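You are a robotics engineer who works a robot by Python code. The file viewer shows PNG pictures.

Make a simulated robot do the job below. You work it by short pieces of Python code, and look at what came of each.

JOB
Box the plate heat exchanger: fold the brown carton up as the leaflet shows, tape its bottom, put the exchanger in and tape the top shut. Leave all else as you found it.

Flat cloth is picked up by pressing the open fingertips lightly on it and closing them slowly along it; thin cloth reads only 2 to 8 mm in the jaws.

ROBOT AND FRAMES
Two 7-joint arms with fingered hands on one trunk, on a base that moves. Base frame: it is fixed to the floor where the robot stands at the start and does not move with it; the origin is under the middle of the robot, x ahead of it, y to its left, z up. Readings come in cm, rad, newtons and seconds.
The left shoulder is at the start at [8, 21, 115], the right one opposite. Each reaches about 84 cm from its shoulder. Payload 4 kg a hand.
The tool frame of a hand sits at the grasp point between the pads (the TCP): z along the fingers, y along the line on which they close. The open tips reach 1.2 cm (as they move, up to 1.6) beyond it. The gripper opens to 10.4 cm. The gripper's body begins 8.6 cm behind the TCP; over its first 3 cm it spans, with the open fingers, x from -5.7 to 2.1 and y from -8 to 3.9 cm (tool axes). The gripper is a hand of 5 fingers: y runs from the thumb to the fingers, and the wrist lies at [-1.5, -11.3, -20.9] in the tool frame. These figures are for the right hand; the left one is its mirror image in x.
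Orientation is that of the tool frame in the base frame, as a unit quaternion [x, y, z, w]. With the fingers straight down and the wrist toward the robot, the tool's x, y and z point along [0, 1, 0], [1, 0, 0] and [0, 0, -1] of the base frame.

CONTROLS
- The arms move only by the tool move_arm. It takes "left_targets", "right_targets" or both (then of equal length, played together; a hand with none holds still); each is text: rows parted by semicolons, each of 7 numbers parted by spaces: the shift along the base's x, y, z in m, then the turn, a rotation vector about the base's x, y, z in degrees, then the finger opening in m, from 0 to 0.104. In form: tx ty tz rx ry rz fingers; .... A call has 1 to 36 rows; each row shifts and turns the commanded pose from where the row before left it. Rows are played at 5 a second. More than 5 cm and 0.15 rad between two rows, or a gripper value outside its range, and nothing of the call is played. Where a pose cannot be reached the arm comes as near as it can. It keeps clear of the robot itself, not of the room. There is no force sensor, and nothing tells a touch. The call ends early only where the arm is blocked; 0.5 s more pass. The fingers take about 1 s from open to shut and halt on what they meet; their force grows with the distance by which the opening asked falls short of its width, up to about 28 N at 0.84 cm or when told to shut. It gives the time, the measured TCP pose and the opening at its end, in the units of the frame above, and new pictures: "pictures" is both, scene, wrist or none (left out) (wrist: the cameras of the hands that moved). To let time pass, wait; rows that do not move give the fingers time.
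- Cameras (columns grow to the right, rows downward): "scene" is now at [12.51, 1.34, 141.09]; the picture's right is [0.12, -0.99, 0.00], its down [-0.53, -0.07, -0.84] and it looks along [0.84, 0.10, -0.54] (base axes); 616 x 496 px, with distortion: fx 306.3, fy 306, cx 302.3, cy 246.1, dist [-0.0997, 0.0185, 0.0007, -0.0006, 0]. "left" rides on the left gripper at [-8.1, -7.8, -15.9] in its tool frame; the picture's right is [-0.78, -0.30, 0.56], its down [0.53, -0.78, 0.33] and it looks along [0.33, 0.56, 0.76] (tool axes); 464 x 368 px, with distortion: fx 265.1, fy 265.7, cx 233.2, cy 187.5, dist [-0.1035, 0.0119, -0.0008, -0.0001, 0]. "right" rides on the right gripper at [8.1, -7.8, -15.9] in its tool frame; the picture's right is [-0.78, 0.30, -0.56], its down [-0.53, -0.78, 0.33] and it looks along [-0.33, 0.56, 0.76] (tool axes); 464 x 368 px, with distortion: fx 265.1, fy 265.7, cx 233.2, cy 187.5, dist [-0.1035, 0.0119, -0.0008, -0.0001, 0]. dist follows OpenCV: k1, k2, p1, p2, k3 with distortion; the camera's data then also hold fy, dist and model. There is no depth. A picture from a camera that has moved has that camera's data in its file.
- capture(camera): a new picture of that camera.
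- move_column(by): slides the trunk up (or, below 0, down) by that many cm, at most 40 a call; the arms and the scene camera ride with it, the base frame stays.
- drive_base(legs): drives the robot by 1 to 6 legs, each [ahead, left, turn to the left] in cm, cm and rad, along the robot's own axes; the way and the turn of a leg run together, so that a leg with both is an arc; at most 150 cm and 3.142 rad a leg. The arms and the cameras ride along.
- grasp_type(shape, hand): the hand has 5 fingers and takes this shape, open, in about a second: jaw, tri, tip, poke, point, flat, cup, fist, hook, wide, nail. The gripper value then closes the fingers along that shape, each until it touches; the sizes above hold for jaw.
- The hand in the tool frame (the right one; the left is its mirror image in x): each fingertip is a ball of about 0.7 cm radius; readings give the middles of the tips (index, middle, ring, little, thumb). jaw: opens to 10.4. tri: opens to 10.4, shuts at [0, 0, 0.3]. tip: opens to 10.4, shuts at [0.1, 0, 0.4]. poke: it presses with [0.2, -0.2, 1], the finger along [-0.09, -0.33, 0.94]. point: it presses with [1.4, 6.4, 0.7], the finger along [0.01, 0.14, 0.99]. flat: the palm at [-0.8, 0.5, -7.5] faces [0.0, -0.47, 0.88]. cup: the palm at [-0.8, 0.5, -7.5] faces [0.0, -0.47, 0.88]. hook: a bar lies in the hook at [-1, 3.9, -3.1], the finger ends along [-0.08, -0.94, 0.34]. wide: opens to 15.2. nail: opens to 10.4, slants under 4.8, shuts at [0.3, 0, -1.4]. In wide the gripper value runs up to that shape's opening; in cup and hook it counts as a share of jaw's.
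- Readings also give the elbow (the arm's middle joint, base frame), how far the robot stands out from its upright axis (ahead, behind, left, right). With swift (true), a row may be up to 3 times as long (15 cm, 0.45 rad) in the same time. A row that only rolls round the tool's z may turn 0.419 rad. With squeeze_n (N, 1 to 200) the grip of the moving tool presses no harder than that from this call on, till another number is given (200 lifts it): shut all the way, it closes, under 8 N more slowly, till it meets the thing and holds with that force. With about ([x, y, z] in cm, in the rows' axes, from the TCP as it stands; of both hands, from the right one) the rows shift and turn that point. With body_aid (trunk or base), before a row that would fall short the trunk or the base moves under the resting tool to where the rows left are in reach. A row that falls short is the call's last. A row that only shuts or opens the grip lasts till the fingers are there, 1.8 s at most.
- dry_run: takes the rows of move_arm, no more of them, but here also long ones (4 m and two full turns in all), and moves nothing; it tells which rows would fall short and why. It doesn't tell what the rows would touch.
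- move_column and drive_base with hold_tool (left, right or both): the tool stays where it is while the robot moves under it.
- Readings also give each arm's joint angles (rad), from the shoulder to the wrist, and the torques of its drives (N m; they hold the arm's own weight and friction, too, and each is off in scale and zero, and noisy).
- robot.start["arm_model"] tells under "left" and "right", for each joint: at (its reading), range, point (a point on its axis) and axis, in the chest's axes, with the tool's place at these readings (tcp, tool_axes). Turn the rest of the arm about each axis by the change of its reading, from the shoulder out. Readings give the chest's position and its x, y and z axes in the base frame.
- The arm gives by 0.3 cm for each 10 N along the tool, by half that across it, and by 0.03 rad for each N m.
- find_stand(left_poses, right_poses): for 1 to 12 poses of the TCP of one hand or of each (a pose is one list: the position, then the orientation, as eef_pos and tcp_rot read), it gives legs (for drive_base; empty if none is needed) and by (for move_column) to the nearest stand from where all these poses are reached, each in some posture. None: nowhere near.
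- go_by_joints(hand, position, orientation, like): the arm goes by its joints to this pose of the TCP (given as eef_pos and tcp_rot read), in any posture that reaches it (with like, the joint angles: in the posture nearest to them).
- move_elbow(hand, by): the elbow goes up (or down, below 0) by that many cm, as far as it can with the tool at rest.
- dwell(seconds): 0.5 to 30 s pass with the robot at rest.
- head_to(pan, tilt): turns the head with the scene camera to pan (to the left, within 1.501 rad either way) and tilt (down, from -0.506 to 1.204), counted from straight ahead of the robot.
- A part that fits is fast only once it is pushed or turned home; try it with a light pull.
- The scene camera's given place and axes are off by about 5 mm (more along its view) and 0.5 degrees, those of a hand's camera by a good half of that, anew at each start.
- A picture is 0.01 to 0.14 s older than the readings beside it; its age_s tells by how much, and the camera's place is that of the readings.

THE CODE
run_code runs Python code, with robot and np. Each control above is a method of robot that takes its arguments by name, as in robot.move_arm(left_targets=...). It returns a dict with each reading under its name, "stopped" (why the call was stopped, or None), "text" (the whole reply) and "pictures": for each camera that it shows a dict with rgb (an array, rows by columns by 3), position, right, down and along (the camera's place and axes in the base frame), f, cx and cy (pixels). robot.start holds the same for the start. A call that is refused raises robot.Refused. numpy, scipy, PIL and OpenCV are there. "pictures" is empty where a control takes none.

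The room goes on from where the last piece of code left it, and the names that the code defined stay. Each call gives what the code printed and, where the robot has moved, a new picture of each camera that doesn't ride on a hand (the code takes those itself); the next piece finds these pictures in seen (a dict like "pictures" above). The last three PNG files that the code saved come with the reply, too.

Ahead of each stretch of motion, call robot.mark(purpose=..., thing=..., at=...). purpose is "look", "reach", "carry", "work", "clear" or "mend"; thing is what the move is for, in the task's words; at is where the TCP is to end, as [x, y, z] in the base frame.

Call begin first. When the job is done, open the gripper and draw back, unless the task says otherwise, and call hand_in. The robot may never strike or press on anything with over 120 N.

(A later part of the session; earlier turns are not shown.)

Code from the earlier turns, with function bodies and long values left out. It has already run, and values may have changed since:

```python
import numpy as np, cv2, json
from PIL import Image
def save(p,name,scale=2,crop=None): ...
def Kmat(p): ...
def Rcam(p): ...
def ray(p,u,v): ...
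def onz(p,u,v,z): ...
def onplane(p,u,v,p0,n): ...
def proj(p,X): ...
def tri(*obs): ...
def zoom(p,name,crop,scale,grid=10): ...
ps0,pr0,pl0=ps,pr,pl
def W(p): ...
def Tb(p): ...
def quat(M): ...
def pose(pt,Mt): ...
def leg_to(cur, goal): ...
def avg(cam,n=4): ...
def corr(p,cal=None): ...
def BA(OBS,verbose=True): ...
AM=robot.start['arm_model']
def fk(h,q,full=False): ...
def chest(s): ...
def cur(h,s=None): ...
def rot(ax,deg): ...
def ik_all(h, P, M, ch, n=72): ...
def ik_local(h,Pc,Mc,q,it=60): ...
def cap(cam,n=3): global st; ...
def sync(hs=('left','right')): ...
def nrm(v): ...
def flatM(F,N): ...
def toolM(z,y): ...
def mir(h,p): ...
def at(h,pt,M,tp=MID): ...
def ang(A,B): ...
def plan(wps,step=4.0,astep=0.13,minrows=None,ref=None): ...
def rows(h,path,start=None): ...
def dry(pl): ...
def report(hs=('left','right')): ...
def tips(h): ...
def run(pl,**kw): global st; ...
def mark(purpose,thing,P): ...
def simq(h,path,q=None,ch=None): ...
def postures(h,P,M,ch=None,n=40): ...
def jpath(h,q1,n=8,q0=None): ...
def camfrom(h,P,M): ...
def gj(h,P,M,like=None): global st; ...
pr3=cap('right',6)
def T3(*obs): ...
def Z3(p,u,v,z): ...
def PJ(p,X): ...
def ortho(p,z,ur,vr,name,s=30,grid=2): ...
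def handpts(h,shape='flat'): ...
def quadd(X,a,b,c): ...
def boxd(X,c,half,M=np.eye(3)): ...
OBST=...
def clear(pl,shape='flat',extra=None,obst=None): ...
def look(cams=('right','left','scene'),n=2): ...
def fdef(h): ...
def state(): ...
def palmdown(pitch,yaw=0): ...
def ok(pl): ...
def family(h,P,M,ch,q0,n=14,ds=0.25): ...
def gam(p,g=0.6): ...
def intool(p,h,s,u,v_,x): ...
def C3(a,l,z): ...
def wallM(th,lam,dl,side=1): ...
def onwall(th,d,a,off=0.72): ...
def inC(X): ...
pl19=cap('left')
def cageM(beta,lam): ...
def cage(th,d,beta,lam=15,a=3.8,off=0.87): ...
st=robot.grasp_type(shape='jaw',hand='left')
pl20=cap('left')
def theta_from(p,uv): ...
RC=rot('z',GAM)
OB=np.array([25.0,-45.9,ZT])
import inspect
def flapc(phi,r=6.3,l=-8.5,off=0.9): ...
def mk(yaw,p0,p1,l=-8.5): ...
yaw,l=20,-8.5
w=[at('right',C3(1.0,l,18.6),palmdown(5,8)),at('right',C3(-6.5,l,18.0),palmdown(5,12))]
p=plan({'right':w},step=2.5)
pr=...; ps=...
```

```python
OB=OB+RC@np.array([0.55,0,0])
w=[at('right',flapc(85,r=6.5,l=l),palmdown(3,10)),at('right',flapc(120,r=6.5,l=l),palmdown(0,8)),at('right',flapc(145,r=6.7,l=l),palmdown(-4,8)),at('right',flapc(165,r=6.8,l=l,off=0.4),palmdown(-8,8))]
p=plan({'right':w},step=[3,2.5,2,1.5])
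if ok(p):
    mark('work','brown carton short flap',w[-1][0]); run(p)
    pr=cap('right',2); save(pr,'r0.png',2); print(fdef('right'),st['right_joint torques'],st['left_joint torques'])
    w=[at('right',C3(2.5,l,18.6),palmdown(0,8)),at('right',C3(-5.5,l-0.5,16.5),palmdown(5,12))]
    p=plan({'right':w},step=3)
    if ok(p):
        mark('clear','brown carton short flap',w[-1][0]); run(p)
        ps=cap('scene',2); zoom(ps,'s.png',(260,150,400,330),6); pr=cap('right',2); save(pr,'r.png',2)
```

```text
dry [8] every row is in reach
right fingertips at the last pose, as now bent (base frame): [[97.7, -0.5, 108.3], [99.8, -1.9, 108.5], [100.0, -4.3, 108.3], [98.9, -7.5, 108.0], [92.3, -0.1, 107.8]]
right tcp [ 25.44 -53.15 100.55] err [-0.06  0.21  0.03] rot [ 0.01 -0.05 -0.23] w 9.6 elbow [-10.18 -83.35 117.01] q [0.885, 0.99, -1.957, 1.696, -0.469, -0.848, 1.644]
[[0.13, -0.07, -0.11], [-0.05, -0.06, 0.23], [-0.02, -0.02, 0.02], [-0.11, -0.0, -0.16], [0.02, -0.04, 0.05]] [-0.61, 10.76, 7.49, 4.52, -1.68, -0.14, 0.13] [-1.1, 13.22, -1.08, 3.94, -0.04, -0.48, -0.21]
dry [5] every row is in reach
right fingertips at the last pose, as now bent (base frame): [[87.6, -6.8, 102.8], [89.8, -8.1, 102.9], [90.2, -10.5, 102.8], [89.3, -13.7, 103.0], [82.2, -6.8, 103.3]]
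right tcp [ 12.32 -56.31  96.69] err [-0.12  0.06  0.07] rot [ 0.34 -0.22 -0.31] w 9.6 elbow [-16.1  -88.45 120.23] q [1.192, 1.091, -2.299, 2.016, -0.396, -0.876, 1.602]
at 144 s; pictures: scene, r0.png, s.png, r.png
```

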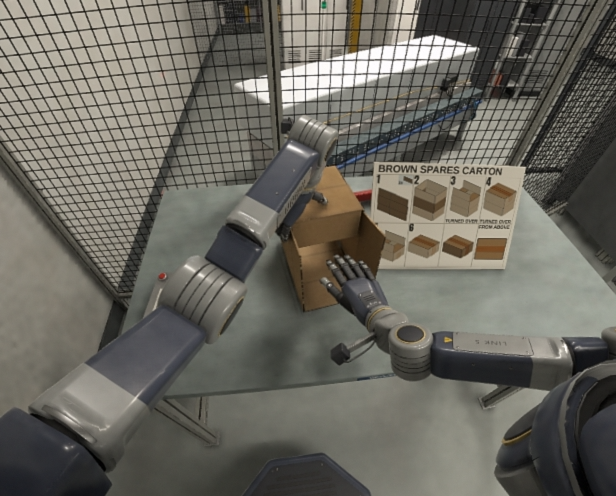

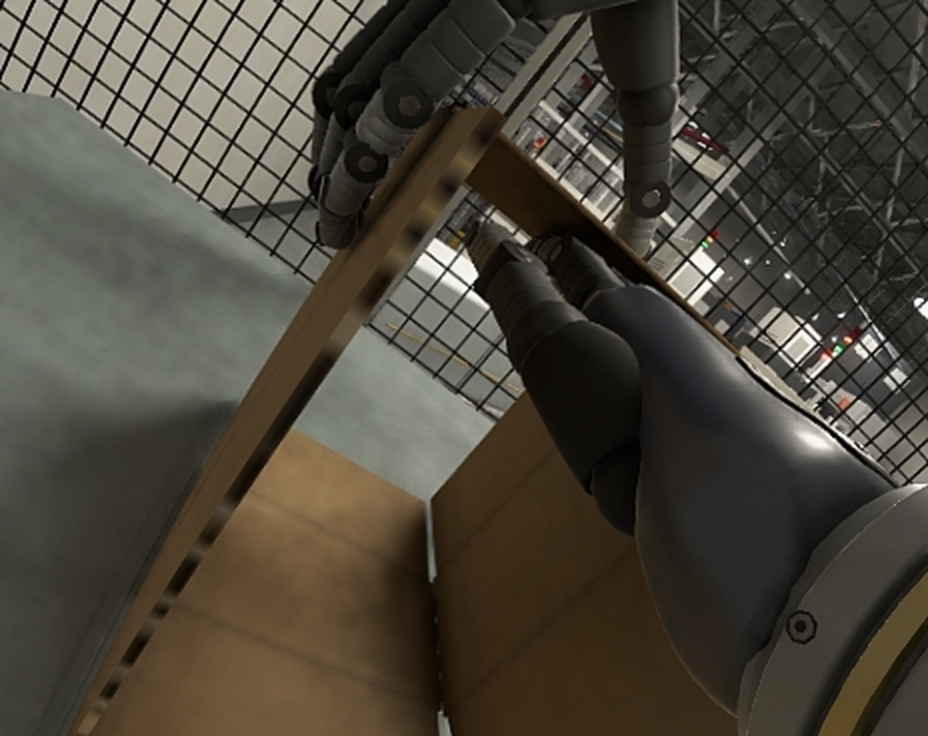

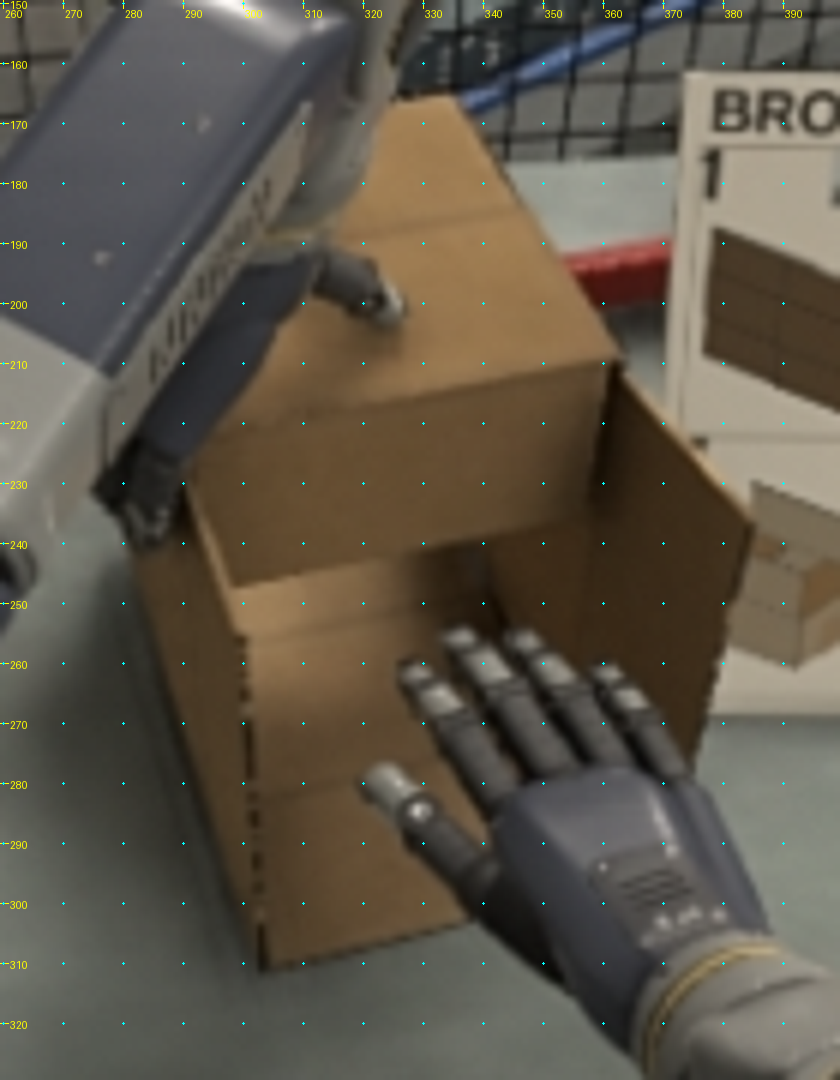

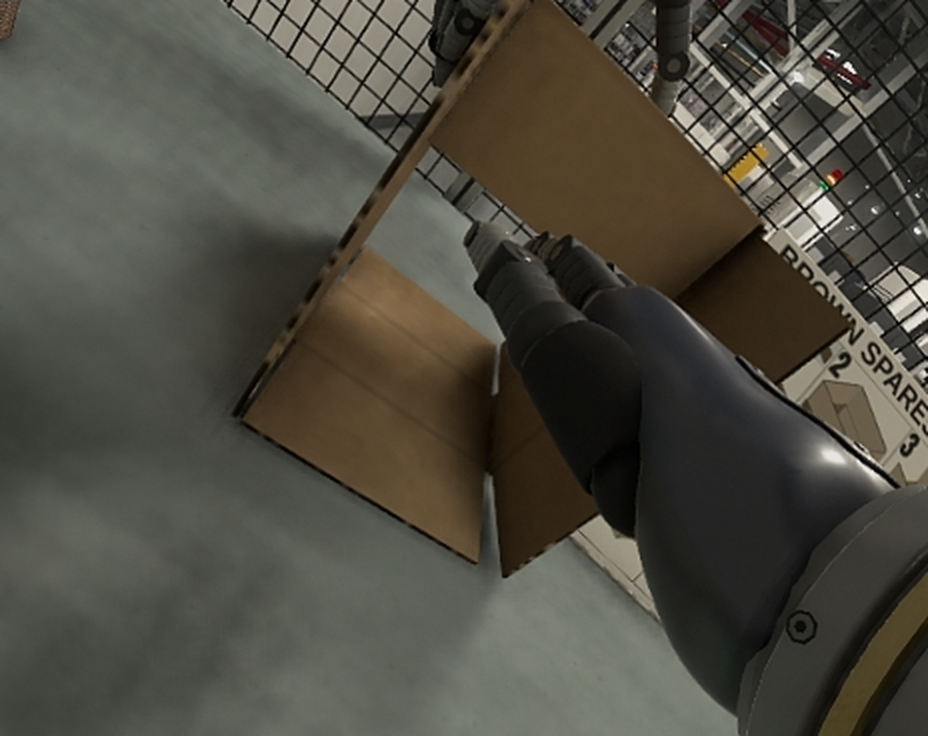

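```python
names=[k for k,v in globals().items() if isinstance(v,dict) and 'rgb' in v and k[:2] in('ps','pr','pl')]
L=[]
for k in names:
    p=globals()[k]
    try:
        q=corr(p); cc=(W([61,-83,88])-q['position'])@Rcam(q)
        uv=PJ(p,[61,-83,88])[0]
        if cc[2]>0 and 0<uv[0]<p['rgb'].shape[1] and 0<uv[1]<p['rgb'].shape[0]: L.append((k,Tb(q['position']).round(0),uv.round(0)))
    except Exception as e: print(k,e)
for x in L: print(x)
from PIL import ImageDraw
sel=[x for x in L if x[0] in ('ps0','ps1','ps2','ps3') or x[0][:2]!='ps'][:24]
im=Image.new('RGB',(1600,300*((len(sel)+3)//4)))
for i,(k,_,uv) in enumerate(sel):
    c=Image.fromarray(globals()[k]['rgb']).crop((uv[0]-67,uv[1]-50,uv[0]+67,uv[1]+50)).resize((400,300),Image.BICUBIC); ImageDraw.Draw(c).text((4,4),k,fill=(255,255,0)); im.paste(c,(400*(i%4),300*(i//4)))
im.save('g.png')
```

```text
('ps', array([-22., -43., 157.]), array([387., 191.]))
('pr', array([ -3., -51., 108.]), array([325., 201.]))
('ps0', array([-48., -19., 141.]), array([384., 201.]))
('pr0', array([-12., -27., 116.]), array([329.,  42.]))
('ps1', array([-24., -39., 141.]), array([474., 255.]))
('pr1', array([ 13., -33., 116.]), array([379., 183.]))
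('ps2', array([-25., -41., 139.]), array([401., 142.]))
('pr2', array([ 24., -35., 134.]), array([315., 233.]))
('ps3', array([-14., -42., 157.]), array([395., 205.]))
('pr3', array([ 39., -37., 126.]), array([219.,  79.]))
('ps4', array([-14., -43., 157.]), array([395., 205.]))
('ps5', array([-14., -43., 157.]), array([395., 205.]))
('pr7', array([ -5., -44., 105.]), array([421.,  68.]))
('ps7', array([-14., -43., 157.]), array([394., 205.]))
('pr11', array([ -4., -40., 101.]), array([399., 129.]))
('ps11', array([-22., -43., 157.]), array([387., 191.]))
('pr12', array([ -3., -47.,  97.]), array([386., 145.]))
('ps12', array([-22., -43., 157.]), array([387., 191.]))
('ps13', array([-22., -43., 157.]), array([387., 190.]))
('pr13', array([ -2., -47.,  96.]), array([388., 143.]))
('ps14', array([-22., -43., 157.]), array([388., 191.]))
('pl14', array([ 24.,  -0., 102.]), array([342., 120.]))
('ps15', array([-22., -43., 157.]), array([387., 191.]))
('pl15', array([ 10., -39., 119.]), array([289., 213.]))
('pr15', array([ -2., -47.,  96.]), array([387., 144.]))
('ps16', array([-22., -43., 157.]), array([387., 191.]))
('pl16', array([  7., -38., 109.]), array([291., 229.]))
('pr16', array([ -2., -47.,  96.]), array([387., 144.]))
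('ps17', array([-22., -43., 157.]), array([387., 191.]))
('pl17', array([  8., -27., 109.]), array([232., 217.]))
('ps18', array([-22., -43., 157.]), array([387., 191.]))
('pl18', array([ 12., -16., 109.]), array([253., 200.]))
('ps19', array([-22., -43., 157.]), array([387., 191.]))
('pl19', array([  8., -21., 120.]), array([436., 268.]))
('ps20', array([-22., -43., 157.]), array([387., 191.]))
('pl20', array([ 27., -10., 111.]), array([379., 243.]))
('ps21', array([-22., -43., 157.]), array([387., 191.]))
('pl21', array([ 28., -10., 111.]), array([382., 240.]))
('ps22', array([-22., -43., 157.]), array([387., 191.]))
('pr22', array([ -2., -47.,  95.]), array([387., 143.]))
at 144 s; pictures: g.png
```

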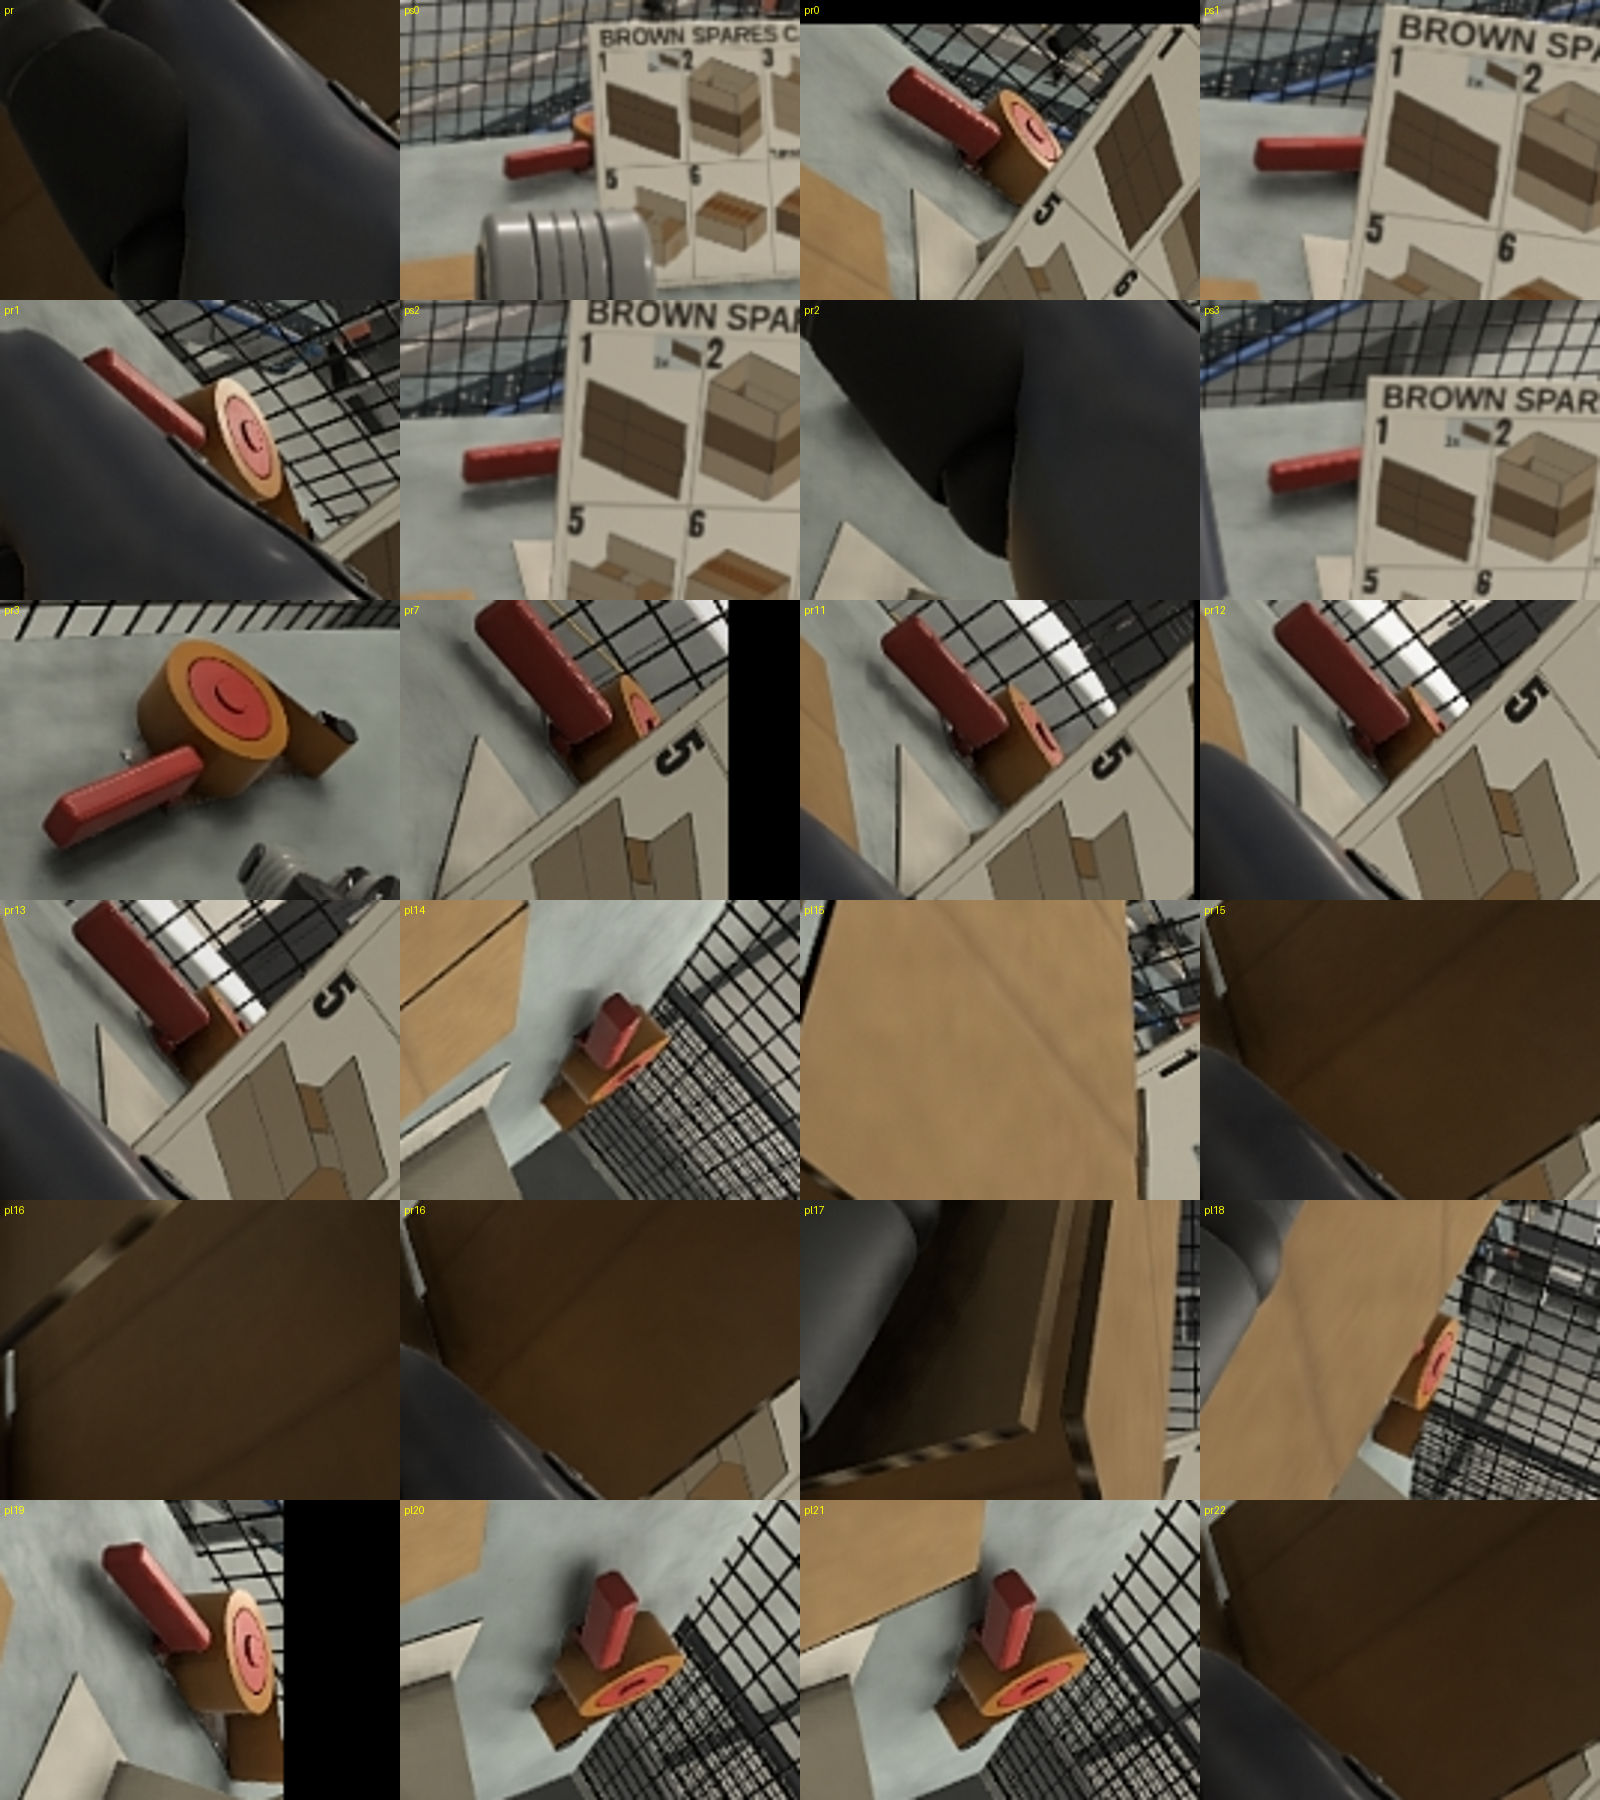

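```python
zoom(pr3,'g1.png',(155,30,295,130),9,10)
zoom(pl20,'g2.png',(335,195,425,290),11,10)
zoom(pl19,'g3.png',(385,215,464,325),10,10)
```

```text
at 144 s; pictures: g1.png, g2.png, g3.png
```

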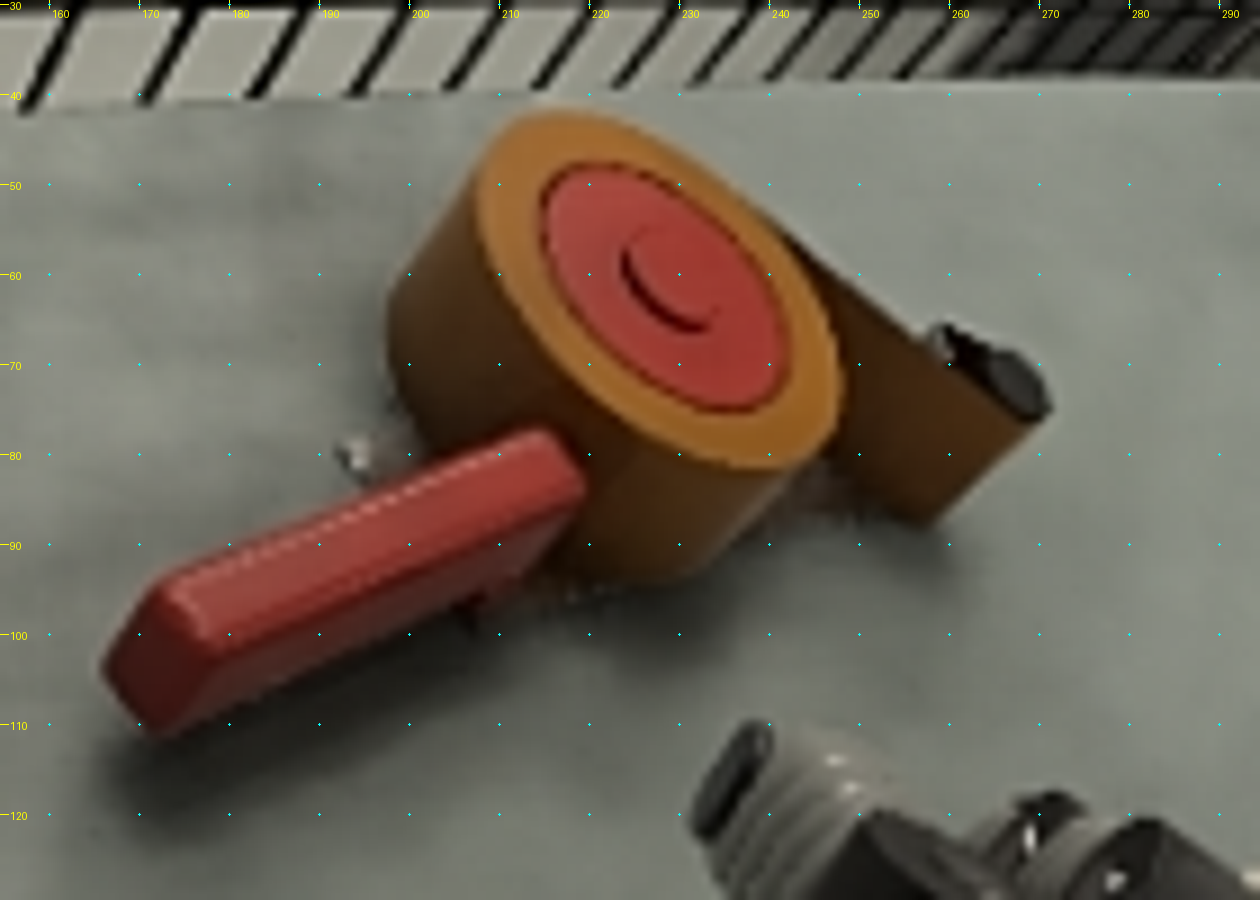

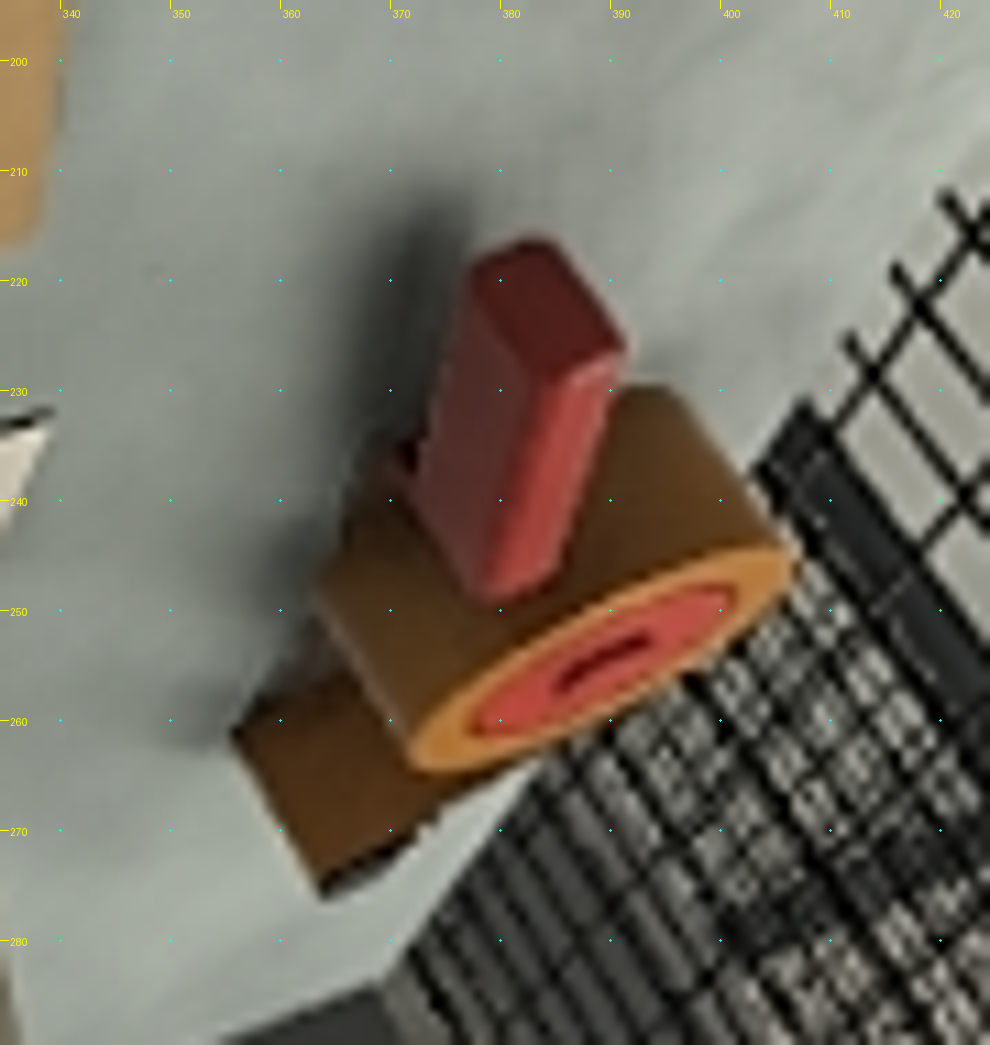

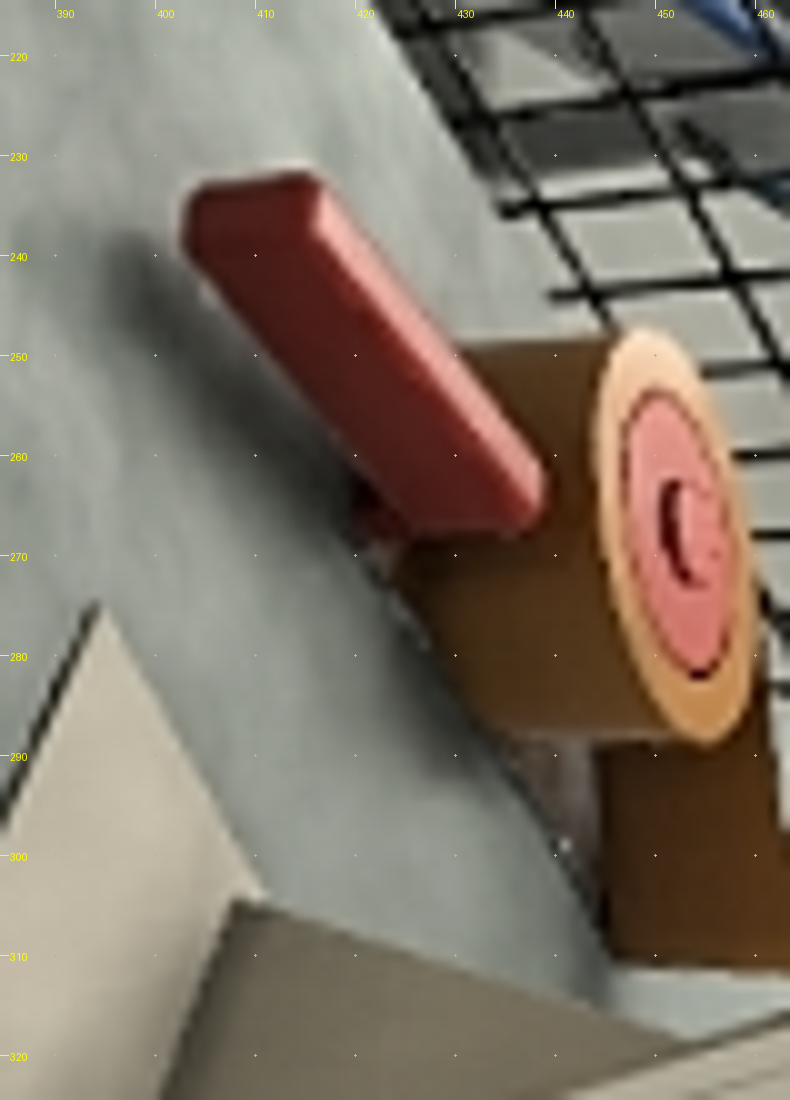

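```python
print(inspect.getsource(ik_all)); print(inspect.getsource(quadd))
GO=np.array([58.3,-96.2,88.7]); GM=np.array([[0,1,0],[1,0,0],[0,0,-1.]])
def graspG(tau,sig,s=4.5,dz=0.6):
    Rh=rot('z',-7.7); P=np.array([16.2,1.7,dz])+Rh@np.array([s,0,0])
    return P,Rh@rot('x',sig)@rot('y',-tau)
def gunpose(Pr,psi,e):
    d=-np.array([np.cos(np.radians(psi)),np.sin(np.radians(psi)),0]); up=np.array([0,0,1.]); c,s=np.cos(np.radians(e)),np.sin(np.radians(e))
    X=d*c+up*s; Y=-d*s+up*c; return np.array(Pr,float),np.stack([X,Y,np.cross(X,Y)],1)
def tcp_of(gp,g): return gp[0]+gp[1]@g[0],gp[1]@g[1]
def chs(u,v,hd,z): return np.array([u,v,z],float),rot('z',hd)
RG={h:np.array(AM[h]['range']) for h in ('left','right')}
def marg(h,q): return min((q-RG[h][:,0]).min(),(RG[h][:,1]-q).min())
def armpts(h,q,ch):
    pts=fk(h,q,True)[2]; A=np.array([ch[0]+ch[1]@x for x in pts])
    return np.r_[[A[1]+(A[3]-A[1])*t for t in np.linspace(0,1,5)],[A[3]+(A[5]-A[3])*t for t in np.linspace(0,1,7)]]
for tau in (20,30,40,50):
  for sig in (0,-15,15):
    P,M=tcp_of((GO,GM),graspG(tau,sig)); S=handpts('right','jaw'); d=OBST['leaflet'](P+S[:,:3]@M.T)-S[:,3]
    print(tau,sig,'tcp',P.round(1),'wrist',(P+M@[-1.5,-11.3,-20.9]).round(1),'cam',(P+M@[8.1,-7.8,-15.9]).round(1),'clear',d.min().round(1))
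```

```text
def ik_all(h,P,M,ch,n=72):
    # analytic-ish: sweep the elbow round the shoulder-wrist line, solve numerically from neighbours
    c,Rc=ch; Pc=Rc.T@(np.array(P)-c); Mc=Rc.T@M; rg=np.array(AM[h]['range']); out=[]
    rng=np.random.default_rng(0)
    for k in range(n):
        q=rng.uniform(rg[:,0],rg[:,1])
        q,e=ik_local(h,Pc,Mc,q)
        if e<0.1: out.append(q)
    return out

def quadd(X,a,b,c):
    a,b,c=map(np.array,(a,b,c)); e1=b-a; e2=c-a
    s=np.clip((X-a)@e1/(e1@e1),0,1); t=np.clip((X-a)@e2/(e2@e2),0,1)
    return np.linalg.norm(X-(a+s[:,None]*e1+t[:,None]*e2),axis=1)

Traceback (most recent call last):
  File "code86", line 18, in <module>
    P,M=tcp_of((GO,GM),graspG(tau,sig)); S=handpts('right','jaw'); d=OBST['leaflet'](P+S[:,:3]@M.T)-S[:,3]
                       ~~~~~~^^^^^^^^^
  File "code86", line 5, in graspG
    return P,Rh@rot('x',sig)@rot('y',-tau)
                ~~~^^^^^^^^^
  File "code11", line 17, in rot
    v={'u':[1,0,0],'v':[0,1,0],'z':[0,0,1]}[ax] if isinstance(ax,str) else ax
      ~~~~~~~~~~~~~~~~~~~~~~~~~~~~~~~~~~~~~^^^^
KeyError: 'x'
at 144 s; pictures: none, as the robot has not moved
```

```python
def graspG(tau,sig,s=4.5,dz=0.6):
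    Rh=rot('z',-7.7); P=np.array([16.2,1.7,dz])+Rh@np.array([s,0,0])
    return P,Rh@rot('u',sig)@rot('v',-tau)
for tau in (10,20,30,40,50):
  for sig in (0,15,30):
    P,M=tcp_of((GO,GM),graspG(tau,sig)); S=handpts('right','jaw'); d=OBST['leaflet'](P+S[:,:3]@M.T)-S[:,3]
    print(tau,sig,'tcp',P.round(1),'wrist',(P+M@[-1.5,-11.3,-20.9]).round(1),'cam',(P+M@[8.1,-7.8,-15.9]).round(1),'clear',d.min().round(1))
print(np.array(AM['right']['point']),np.array(AM['right']['range']))
```

```text
10 0 tcp [ 59.4 -75.5  88.1] wrist [ 47.9 -74.9 108.9] cam [ 50.2 -65.9 102.4] clear 0.9
10 15 tcp [ 59.4 -75.5  88.1] wrist [ 53.6 -74.1 111.2] cam [ 54.1 -65.4 103.9] clear 5.6
10 30 tcp [ 59.4 -75.5  88.1] wrist [ 59.7 -73.3 111.8] cam [ 58.3 -64.8 104.3] clear 11.4
20 0 tcp [ 59.4 -75.5  88.1] wrist [ 47.4 -71.4 108.3] cam [ 49.9 -63.7 100.3] clear 0.4
20 15 tcp [ 59.4 -75.5  88.1] wrist [ 53.  -70.6 110.5] cam [ 53.3 -63.2 101.9] clear 4.6
20 30 tcp [ 59.4 -75.5  88.1] wrist [ 58.9 -69.8 111.2] cam [ 57.  -62.7 102.5] clear 10.3
30 0 tcp [ 59.4 -75.5  88.1] wrist [ 47.  -68.  106.9] cam [ 49.7 -61.8  97.8] clear 0.5
30 15 tcp [ 59.4 -75.5  88.1] wrist [ 52.2 -67.3 109.2] cam [ 52.4 -61.4  99.5] clear 4.3
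30 30 tcp [ 59.4 -75.5  88.1] wrist [ 57.8 -66.5 110.1] cam [ 55.5 -61.  100.4] clear 9.6
40 0 tcp [ 59.4 -75.5  88.1] wrist [ 46.6 -64.9 105.1] cam [ 49.5 -60.3  95.1] clear 2.2
40 15 tcp [ 59.4 -75.5  88.1] wrist [ 51.3 -64.2 107.4] cam [ 51.5 -60.   96.9] clear 5.4
40 30 tcp [ 59.4 -75.5  88.1] wrist [ 56.5 -63.5 108.5] cam [ 54.  -59.7  98. ] clear 9.6
50 0 tcp [ 59.4 -75.5  88.1] wrist [ 46.2 -62.1 102.7] cam [ 49.3 -59.4  92.1] clear 4.5
50 15 tcp [ 59.4 -75.5  88.1] wrist [ 50.3 -61.6 105.1] cam [ 50.6 -59.2  94. ] clear 6.9
50 30 tcp [ 59.4 -75.5  88.1] wrist [ 54.9 -61.  106.4] cam [ 52.4 -58.9  95.5] clear 10.2
[[  7.71 -21.2    6.99]
 [  7.73 -21.19  -0.01]
 [ 13.8  -16.58  -4.79]
 [ 26.77  -5.92 -17.57]
 [ 31.78  -6.03  -9.14]
 [ 45.06  -4.11   6.23]
 [ 49.29  -4.09   0.66]] [[-1.87  1.87]
 [-1.15  2.16]
 [-2.57  2.57]
 [ 0.03  2.57]
 [-2.86  2.86]
 [-2.01  2.01]
 [-3.    3.  ]]
at 144 s; pictures: none, as the robot has not moved
```

```python
def overlay_arm(p,name,s=None):
    s=s or st; im=Image.fromarray(p['rgb']).resize((1848,1488),Image.BICUBIC); d=ImageDraw.Draw(im); ch=chest(s)
    for h in ('left','right'):
        P,M,pts,axs=fk(h,np.array(s[h+'_joint angles']),True); A=np.array([ch[0]+ch[1]@x for x in pts]); X=axs@ch[1].T
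        def L(a,b,c):
            u=(PJ(p,np.array([a,b]))+.5)*3; d.line([tuple(u[0]),tuple(u[1])],fill=c,width=2)
        L(A[3],A[5],(255,0,0)); L(A[5],A[5]+5*X[5],(0,255,0)); L(A[5],A[5]-5*X[5],(0,0,255)); L(A[5],A[5]+10*X[6],(255,255,0))
        m=(A[3]+2*A[5])/3; L(m,m+5*X[5],(0,255,0)); L(m,m-5*X[5],(0,0,255)); n=np.cross(X[5],X[4]); L(m-5*n,m+5*n,(255,0,255)); L(A[5]-5*n,A[5]+5*n,(255,0,255))
        L(A[3],A[3]+5*X[3],(0,255,0)); L(A[3],A[3]-5*X[3],(0,0,255))
        print(h,'J6 axis',X[5],'wrist',A[5])
    im.crop((400,300,1848,1300)).save(name)
ps=cap('scene',3); overlay_arm(ps,'s.png')
```

```text
left J6 axis [-0.53 -0.81 -0.24] wrist [ 23.14 -49.99 131.3 ]
right J6 axis [0.48 0.13 0.87] wrist [ -5.87 -61.8  111.46]
at 147 s; pictures: s.png
```

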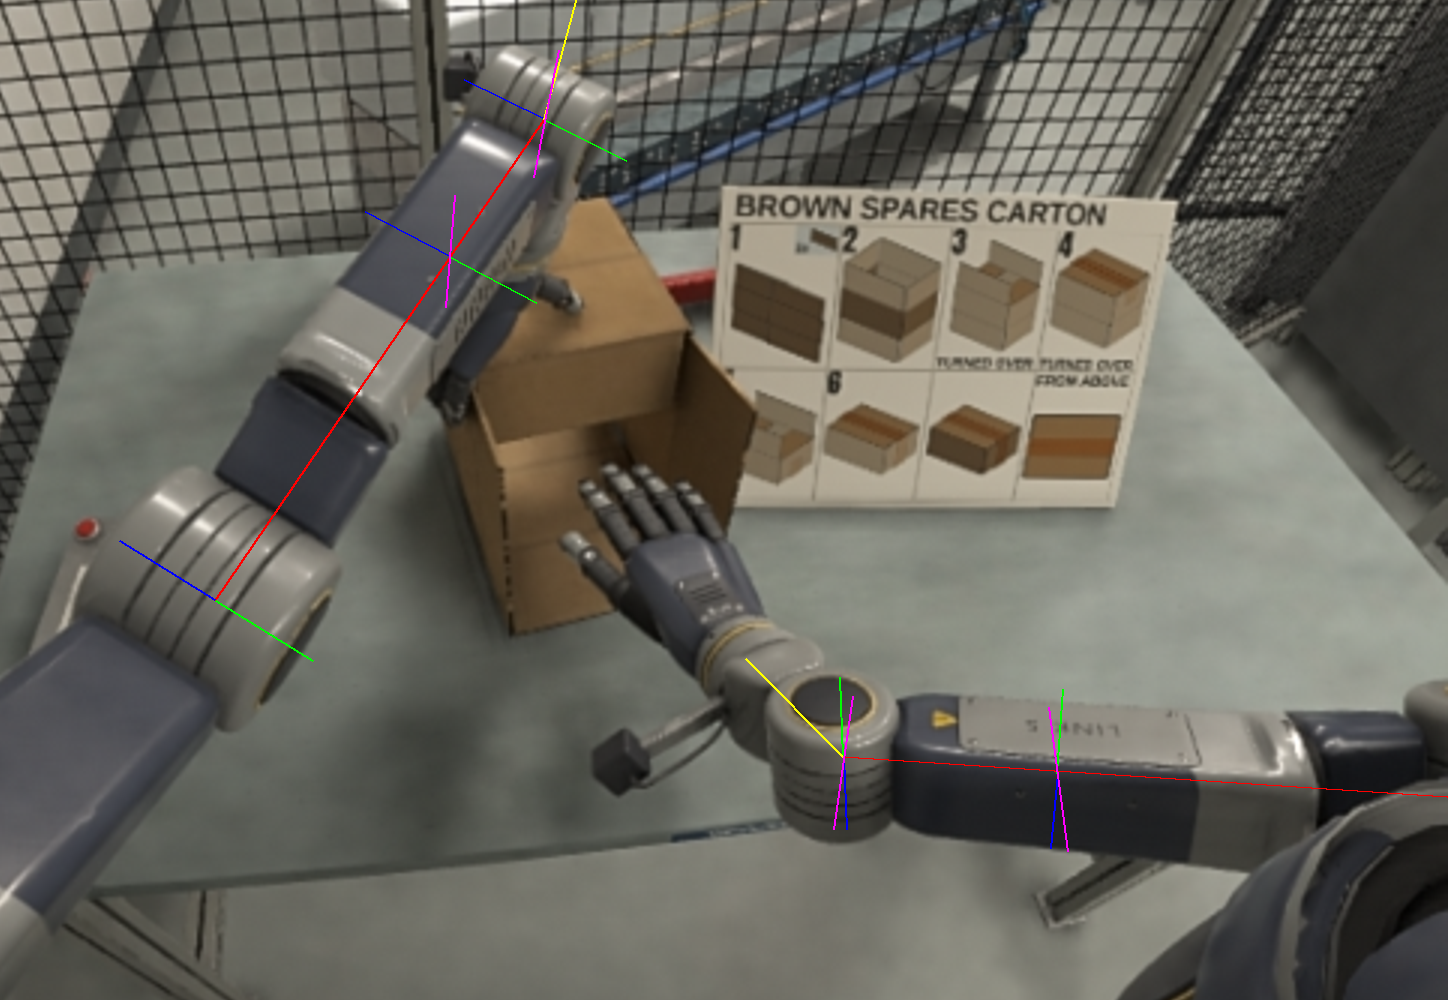

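```python
def bestq(h,P,M,ch,q0,n=8):
    F=family(h,P,M,ch,q0,n=n,ds=0.25) if ik_local(h,ch[1].T@(P-ch[0]),ch[1].T@M,q0)[1]<0.3 else []
    return F
q0=np.array([0.2,1.1,-0.5,0.9,0.3,-1.2,0.3])
for tau,sig in ((30,15),(40,0),(40,12),(50,0)):
  P,M=tcp_of((GO,GM),graspG(tau,sig))
  for u,v,hd,z in ((-18,-39,25,125),(-18,-39,25,133),(-18,-33,15,125),(-16,-33,25,125),(-16,-39,10,125),(-16,-28,20,125),(-16,-33,25,133)):
    ch=chs(u,v,hd,z); sh=ch[0]+ch[1]@[7.7,-21.2,0]; dist=np.linalg.norm(P+M@[-1.5,-11.3,-20.9]-sh)
    F=bestq('right',P,M,ch,q0,4)
    s=[(round(float(OBST['leaflet'](armpts('right',q,ch)).min()),1),round(float(marg('right',q)),2)) for q,e in F[::2]]
    print(tau,sig,(u,v,hd,z),'sh',sh.round(0),'dist %.1f'%dist,s, F[len(F)//2][0].round(2) if F else None, F[len(F)//2][1].round(0) if F else None)
```

```text
30 15 (-18, -39, 25, 125) sh [ -2. -55. 125.] dist 57.8 [(4.6, 0.4), (3.6, 0.4), (2.7, 0.4), (2.0, 0.4), (1.7, 0.4)] [ 0.78  1.11 -0.59  0.43  0.16 -0.98 -0.36] [ 22. -65. 110.]
30 15 (-18, -39, 25, 133) sh [ -2. -55. 133.] dist 60.5 [] None None
30 15 (-18, -33, 15, 125) sh [ -5. -51. 125.] dist 61.5 [] None None
30 15 (-16, -33, 25, 125) sh [ -0. -49. 125.] dist 57.6 [(5.8, 0.43), (4.8, 0.43), (3.9, 0.43), (3.1, 0.43), (2.6, 0.43)] [ 0.9   1.09 -0.56  0.46  0.2  -0.96 -0.5 ] [ 23. -61. 110.]
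30 15 (-16, -39, 10, 125) sh [ -5. -59. 125.] dist 59.7 [(2.4, 0.09), (2.5, 0.09), (2.8, 0.09), (3.2, 0.09), (3.6, 0.09)] [ 0.37  1.25 -0.65  0.13  0.23 -0.86 -0.3 ] [ 23. -65. 114.]
30 15 (-16, -28, 20, 125) sh [ -2. -45. 125.] dist 60.1 [(5.4, 0.0), (5.7, 0.0), (6.0, 0.0)] [ 0.74  1.29 -0.17  0.03 -0.05 -0.74 -0.64] [ 24. -56. 115.]
30 15 (-16, -33, 25, 133) sh [ -0. -49. 133.] dist 60.3 [(5.0, 0.0), (5.2, 0.0), (5.5, 0.0)] [ 0.78  1.15 -0.18  0.03 -0.13 -0.62 -0.51] [ 25. -58. 119.]
40 0 (-18, -39, 25, 125) sh [ -2. -55. 125.] dist 53.5 [(5.6, 0.79), (4.9, 0.79), (4.2, 0.79), (3.6, 0.79), (3.1, 0.79)] [ 0.91  0.85 -0.68  0.82 -0.14 -0.83 -0.12] [ 16. -66. 104.]
40 0 (-18, -39, 25, 133) sh [ -2. -55. 133.] dist 56.9 [(5.4, 0.49), (4.9, 0.49), (4.4, 0.5), (3.9, 0.49), (3.6, 0.49)] [ 0.83  0.84 -0.67  0.53 -0.28 -0.59  0.07] [ 17. -64. 112.]
40 0 (-18, -33, 15, 125) sh [ -5. -51. 125.] dist 56.9 [(5.7, 0.49), (5.2, 0.49), (4.6, 0.49), (4.2, 0.49), (3.9, 0.49)] [ 0.69  1.   -0.68  0.53 -0.05 -0.67 -0.15] [ 17. -63. 107.]
40 0 (-16, -33, 25, 125) sh [ -0. -49. 125.] dist 53.1 [(6.3, 0.81), (5.6, 0.81), (4.9, 0.81), (4.2, 0.71), (3.7, 0.65)] [ 1.03  0.82 -0.63  0.85 -0.06 -0.77 -0.3 ] [ 17. -62. 103.]
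40 0 (-16, -39, 10, 125) sh [ -5. -59. 125.] dist 55.4 [(5.0, 0.64), (4.4, 0.64), (3.8, 0.64), (3.3, 0.64), (3.0, 0.64)] [ 0.54  0.94 -0.76  0.67 -0.12 -0.82  0.02] [ 17. -68. 106.]
40 0 (-16, -28, 20, 125) sh [ -2. -45. 125.] dist 55.6 [(6.5, 0.62), (5.9, 0.62), (5.3, 0.62), (4.7, 0.62), (4.3, 0.62)] [ 0.94  0.93 -0.62  0.65  0.03 -0.66 -0.37] [ 17. -59. 106.]
40 0 (-16, -33, 25, 133) sh [ -0. -49. 133.] dist 56.6 [(6.2, 0.53), (5.6, 0.53), (5.0, 0.53), (4.5, 0.53), (4.2, 0.53)] [ 0.95  0.82 -0.62  0.56 -0.19 -0.52 -0.13] [ 17. -60. 111.]
40 12 (-18, -39, 25, 125) sh [ -2. -55. 125.] dist 56.1 [(6.7, 0.57), (5.5, 0.57), (4.5, 0.57), (3.6, 0.57), (3.2, 0.57)] [ 0.82  1.   -0.68  0.61 -0.01 -0.95 -0.25] [ 20. -65. 107.]
40 12 (-18, -39, 25, 133) sh [ -2. -55. 133.] dist 59.2 [(6.7, 0.2), (6.2, 0.2), (5.7, 0.2), (5.2, 0.2), (5.0, 0.2)] [ 0.7   1.02 -0.68  0.24 -0.07 -0.67 -0.11] [ 22. -63. 116.]
40 12 (-18, -33, 15, 125) sh [ -5. -51. 125.] dist 59.6 [(5.8, 0.11), (6.0, 0.11), (6.3, 0.12), (6.7, 0.11), (7.0, 0.11)] [ 0.54  1.2  -0.68  0.15  0.1  -0.71 -0.31] [ 21. -60. 113.]
40 12 (-16, -33, 25, 125) sh [ -0. -49. 125.] dist 55.6 [(7.7, 0.62), (6.8, 0.62), (5.6, 0.62), (4.7, 0.62), (4.1, 0.62)] [ 0.94  0.97 -0.65  0.65  0.02 -0.91 -0.39] [ 20. -61. 107.]
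40 12 (-16, -39, 10, 125) sh [ -5. -59. 125.] dist 58.2 [(5.8, 0.35), (5.0, 0.35), (4.2, 0.36), (3.7, 0.35), (3.5, 0.35)] [ 0.42  1.11 -0.76  0.39  0.04 -0.89 -0.15] [ 20. -66. 110.]
40 12 (-16, -28, 20, 125) sh [ -2. -45. 125.] dist 58.1 [(7.8, 0.37), (7.4, 0.37), (6.8, 0.37), (6.2, 0.37), (5.8, 0.37)] [ 0.83  1.09 -0.64  0.41  0.1  -0.77 -0.46] [ 21. -58. 110.]
40 12 (-16, -33, 25, 133) sh [ -0. -49. 133.] dist 58.7 [(7.4, 0.28), (7.0, 0.28), (6.6, 0.28), (6.0, 0.28), (5.7, 0.28)] [ 0.84  0.98 -0.65  0.31 -0.03 -0.63 -0.27] [ 22. -60. 115.]
50 0 (-18, -39, 25, 125) sh [ -2. -55. 125.] dist 53.6 [(7.8, 0.78), (7.1, 0.78), (5.9, 0.78), (5.0, 0.78), (4.5, 0.78)] [ 0.9   0.83 -0.78  0.81 -0.36 -0.83  0.04] [ 16. -65. 104.]
50 0 (-18, -39, 25, 133) sh [ -2. -55. 133.] dist 57.4 [(7.7, 0.44), (7.2, 0.44), (6.8, 0.44), (6.4, 0.44), (6.1, 0.44)] [ 0.78  0.83 -0.77  0.48 -0.56 -0.62  0.34] [ 17. -63. 112.]
50 0 (-18, -33, 15, 125) sh [ -5. -51. 125.] dist 56.9 [(8.0, 0.5), (7.5, 0.5), (6.9, 0.5), (6.5, 0.5), (6.3, 0.5)] [ 0.67  0.97 -0.79  0.53 -0.3  -0.67  0.06] [ 16. -62. 107.]
50 0 (-16, -33, 25, 125) sh [ -0. -49. 125.] dist 53.0 [(8.6, 0.82), (7.9, 0.82), (7.2, 0.82), (6.2, 0.73), (5.5, 0.68)] [ 1.02  0.79 -0.73  0.85 -0.31 -0.74 -0.12] [ 16. -61. 103.]
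50 0 (-16, -39, 10, 125) sh [ -5. -59. 125.] dist 55.7 [(7.2, 0.61), (6.4, 0.61), (5.4, 0.61), (4.8, 0.61), (4.6, 0.61)] [ 0.51  0.93 -0.87  0.65 -0.32 -0.84  0.18] [ 17. -68. 106.]
50 0 (-16, -28, 20, 125) sh [ -2. -45. 125.] dist 55.3 [(8.9, 0.65), (8.2, 0.65), (7.6, 0.65), (7.0, 0.65), (6.6, 0.65)] [ 0.93  0.88 -0.72  0.68 -0.25 -0.63 -0.15] [ 16. -59. 105.]
50 0 (-16, -33, 25, 133) sh [ -0. -49. 133.] dist 56.8 [(8.5, 0.5), (7.9, 0.5), (7.4, 0.5), (6.9, 0.5), (6.6, 0.5)] [ 0.92  0.79 -0.7   0.54 -0.55 -0.52  0.19] [ 17. -59. 111.]
at 147 s; pictures: none, as the robot has not moved
```

```python
zoom(ps,'s.png',(130,360,520,496),4,20)
zoom(ps0,'s0.png',(0,250,616,496),2.5,20)
print('foot L',Z3(ps,214,440,0),'foot R',Z3(ps,484,402,0))
for z in (20,30,40): print(z,[Z3(ps,u,v,z).round(0) for u,v in ((243,495),(268,461),(322,453),(370,495))])
```

```text
foot L [ 4.15 -4.93  0.  ] foot R [   3.36 -134.64    0.  ]
20 [array([-19., -21.,  20.]), array([ -9., -31.,  20.]), array([ -8., -51.,  20.]), array([-24., -66.,  20.])]
30 [array([-19., -23.,  30.]), array([-10., -32.,  30.]), array([ -9., -51.,  30.]), array([-24., -65.,  30.])]
40 [array([-19., -24.,  40.]), array([-10., -32.,  40.]), array([-10., -50.,  40.]), array([-24., -63.,  40.])]
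at 147 s; pictures: s.png, s0.png
```

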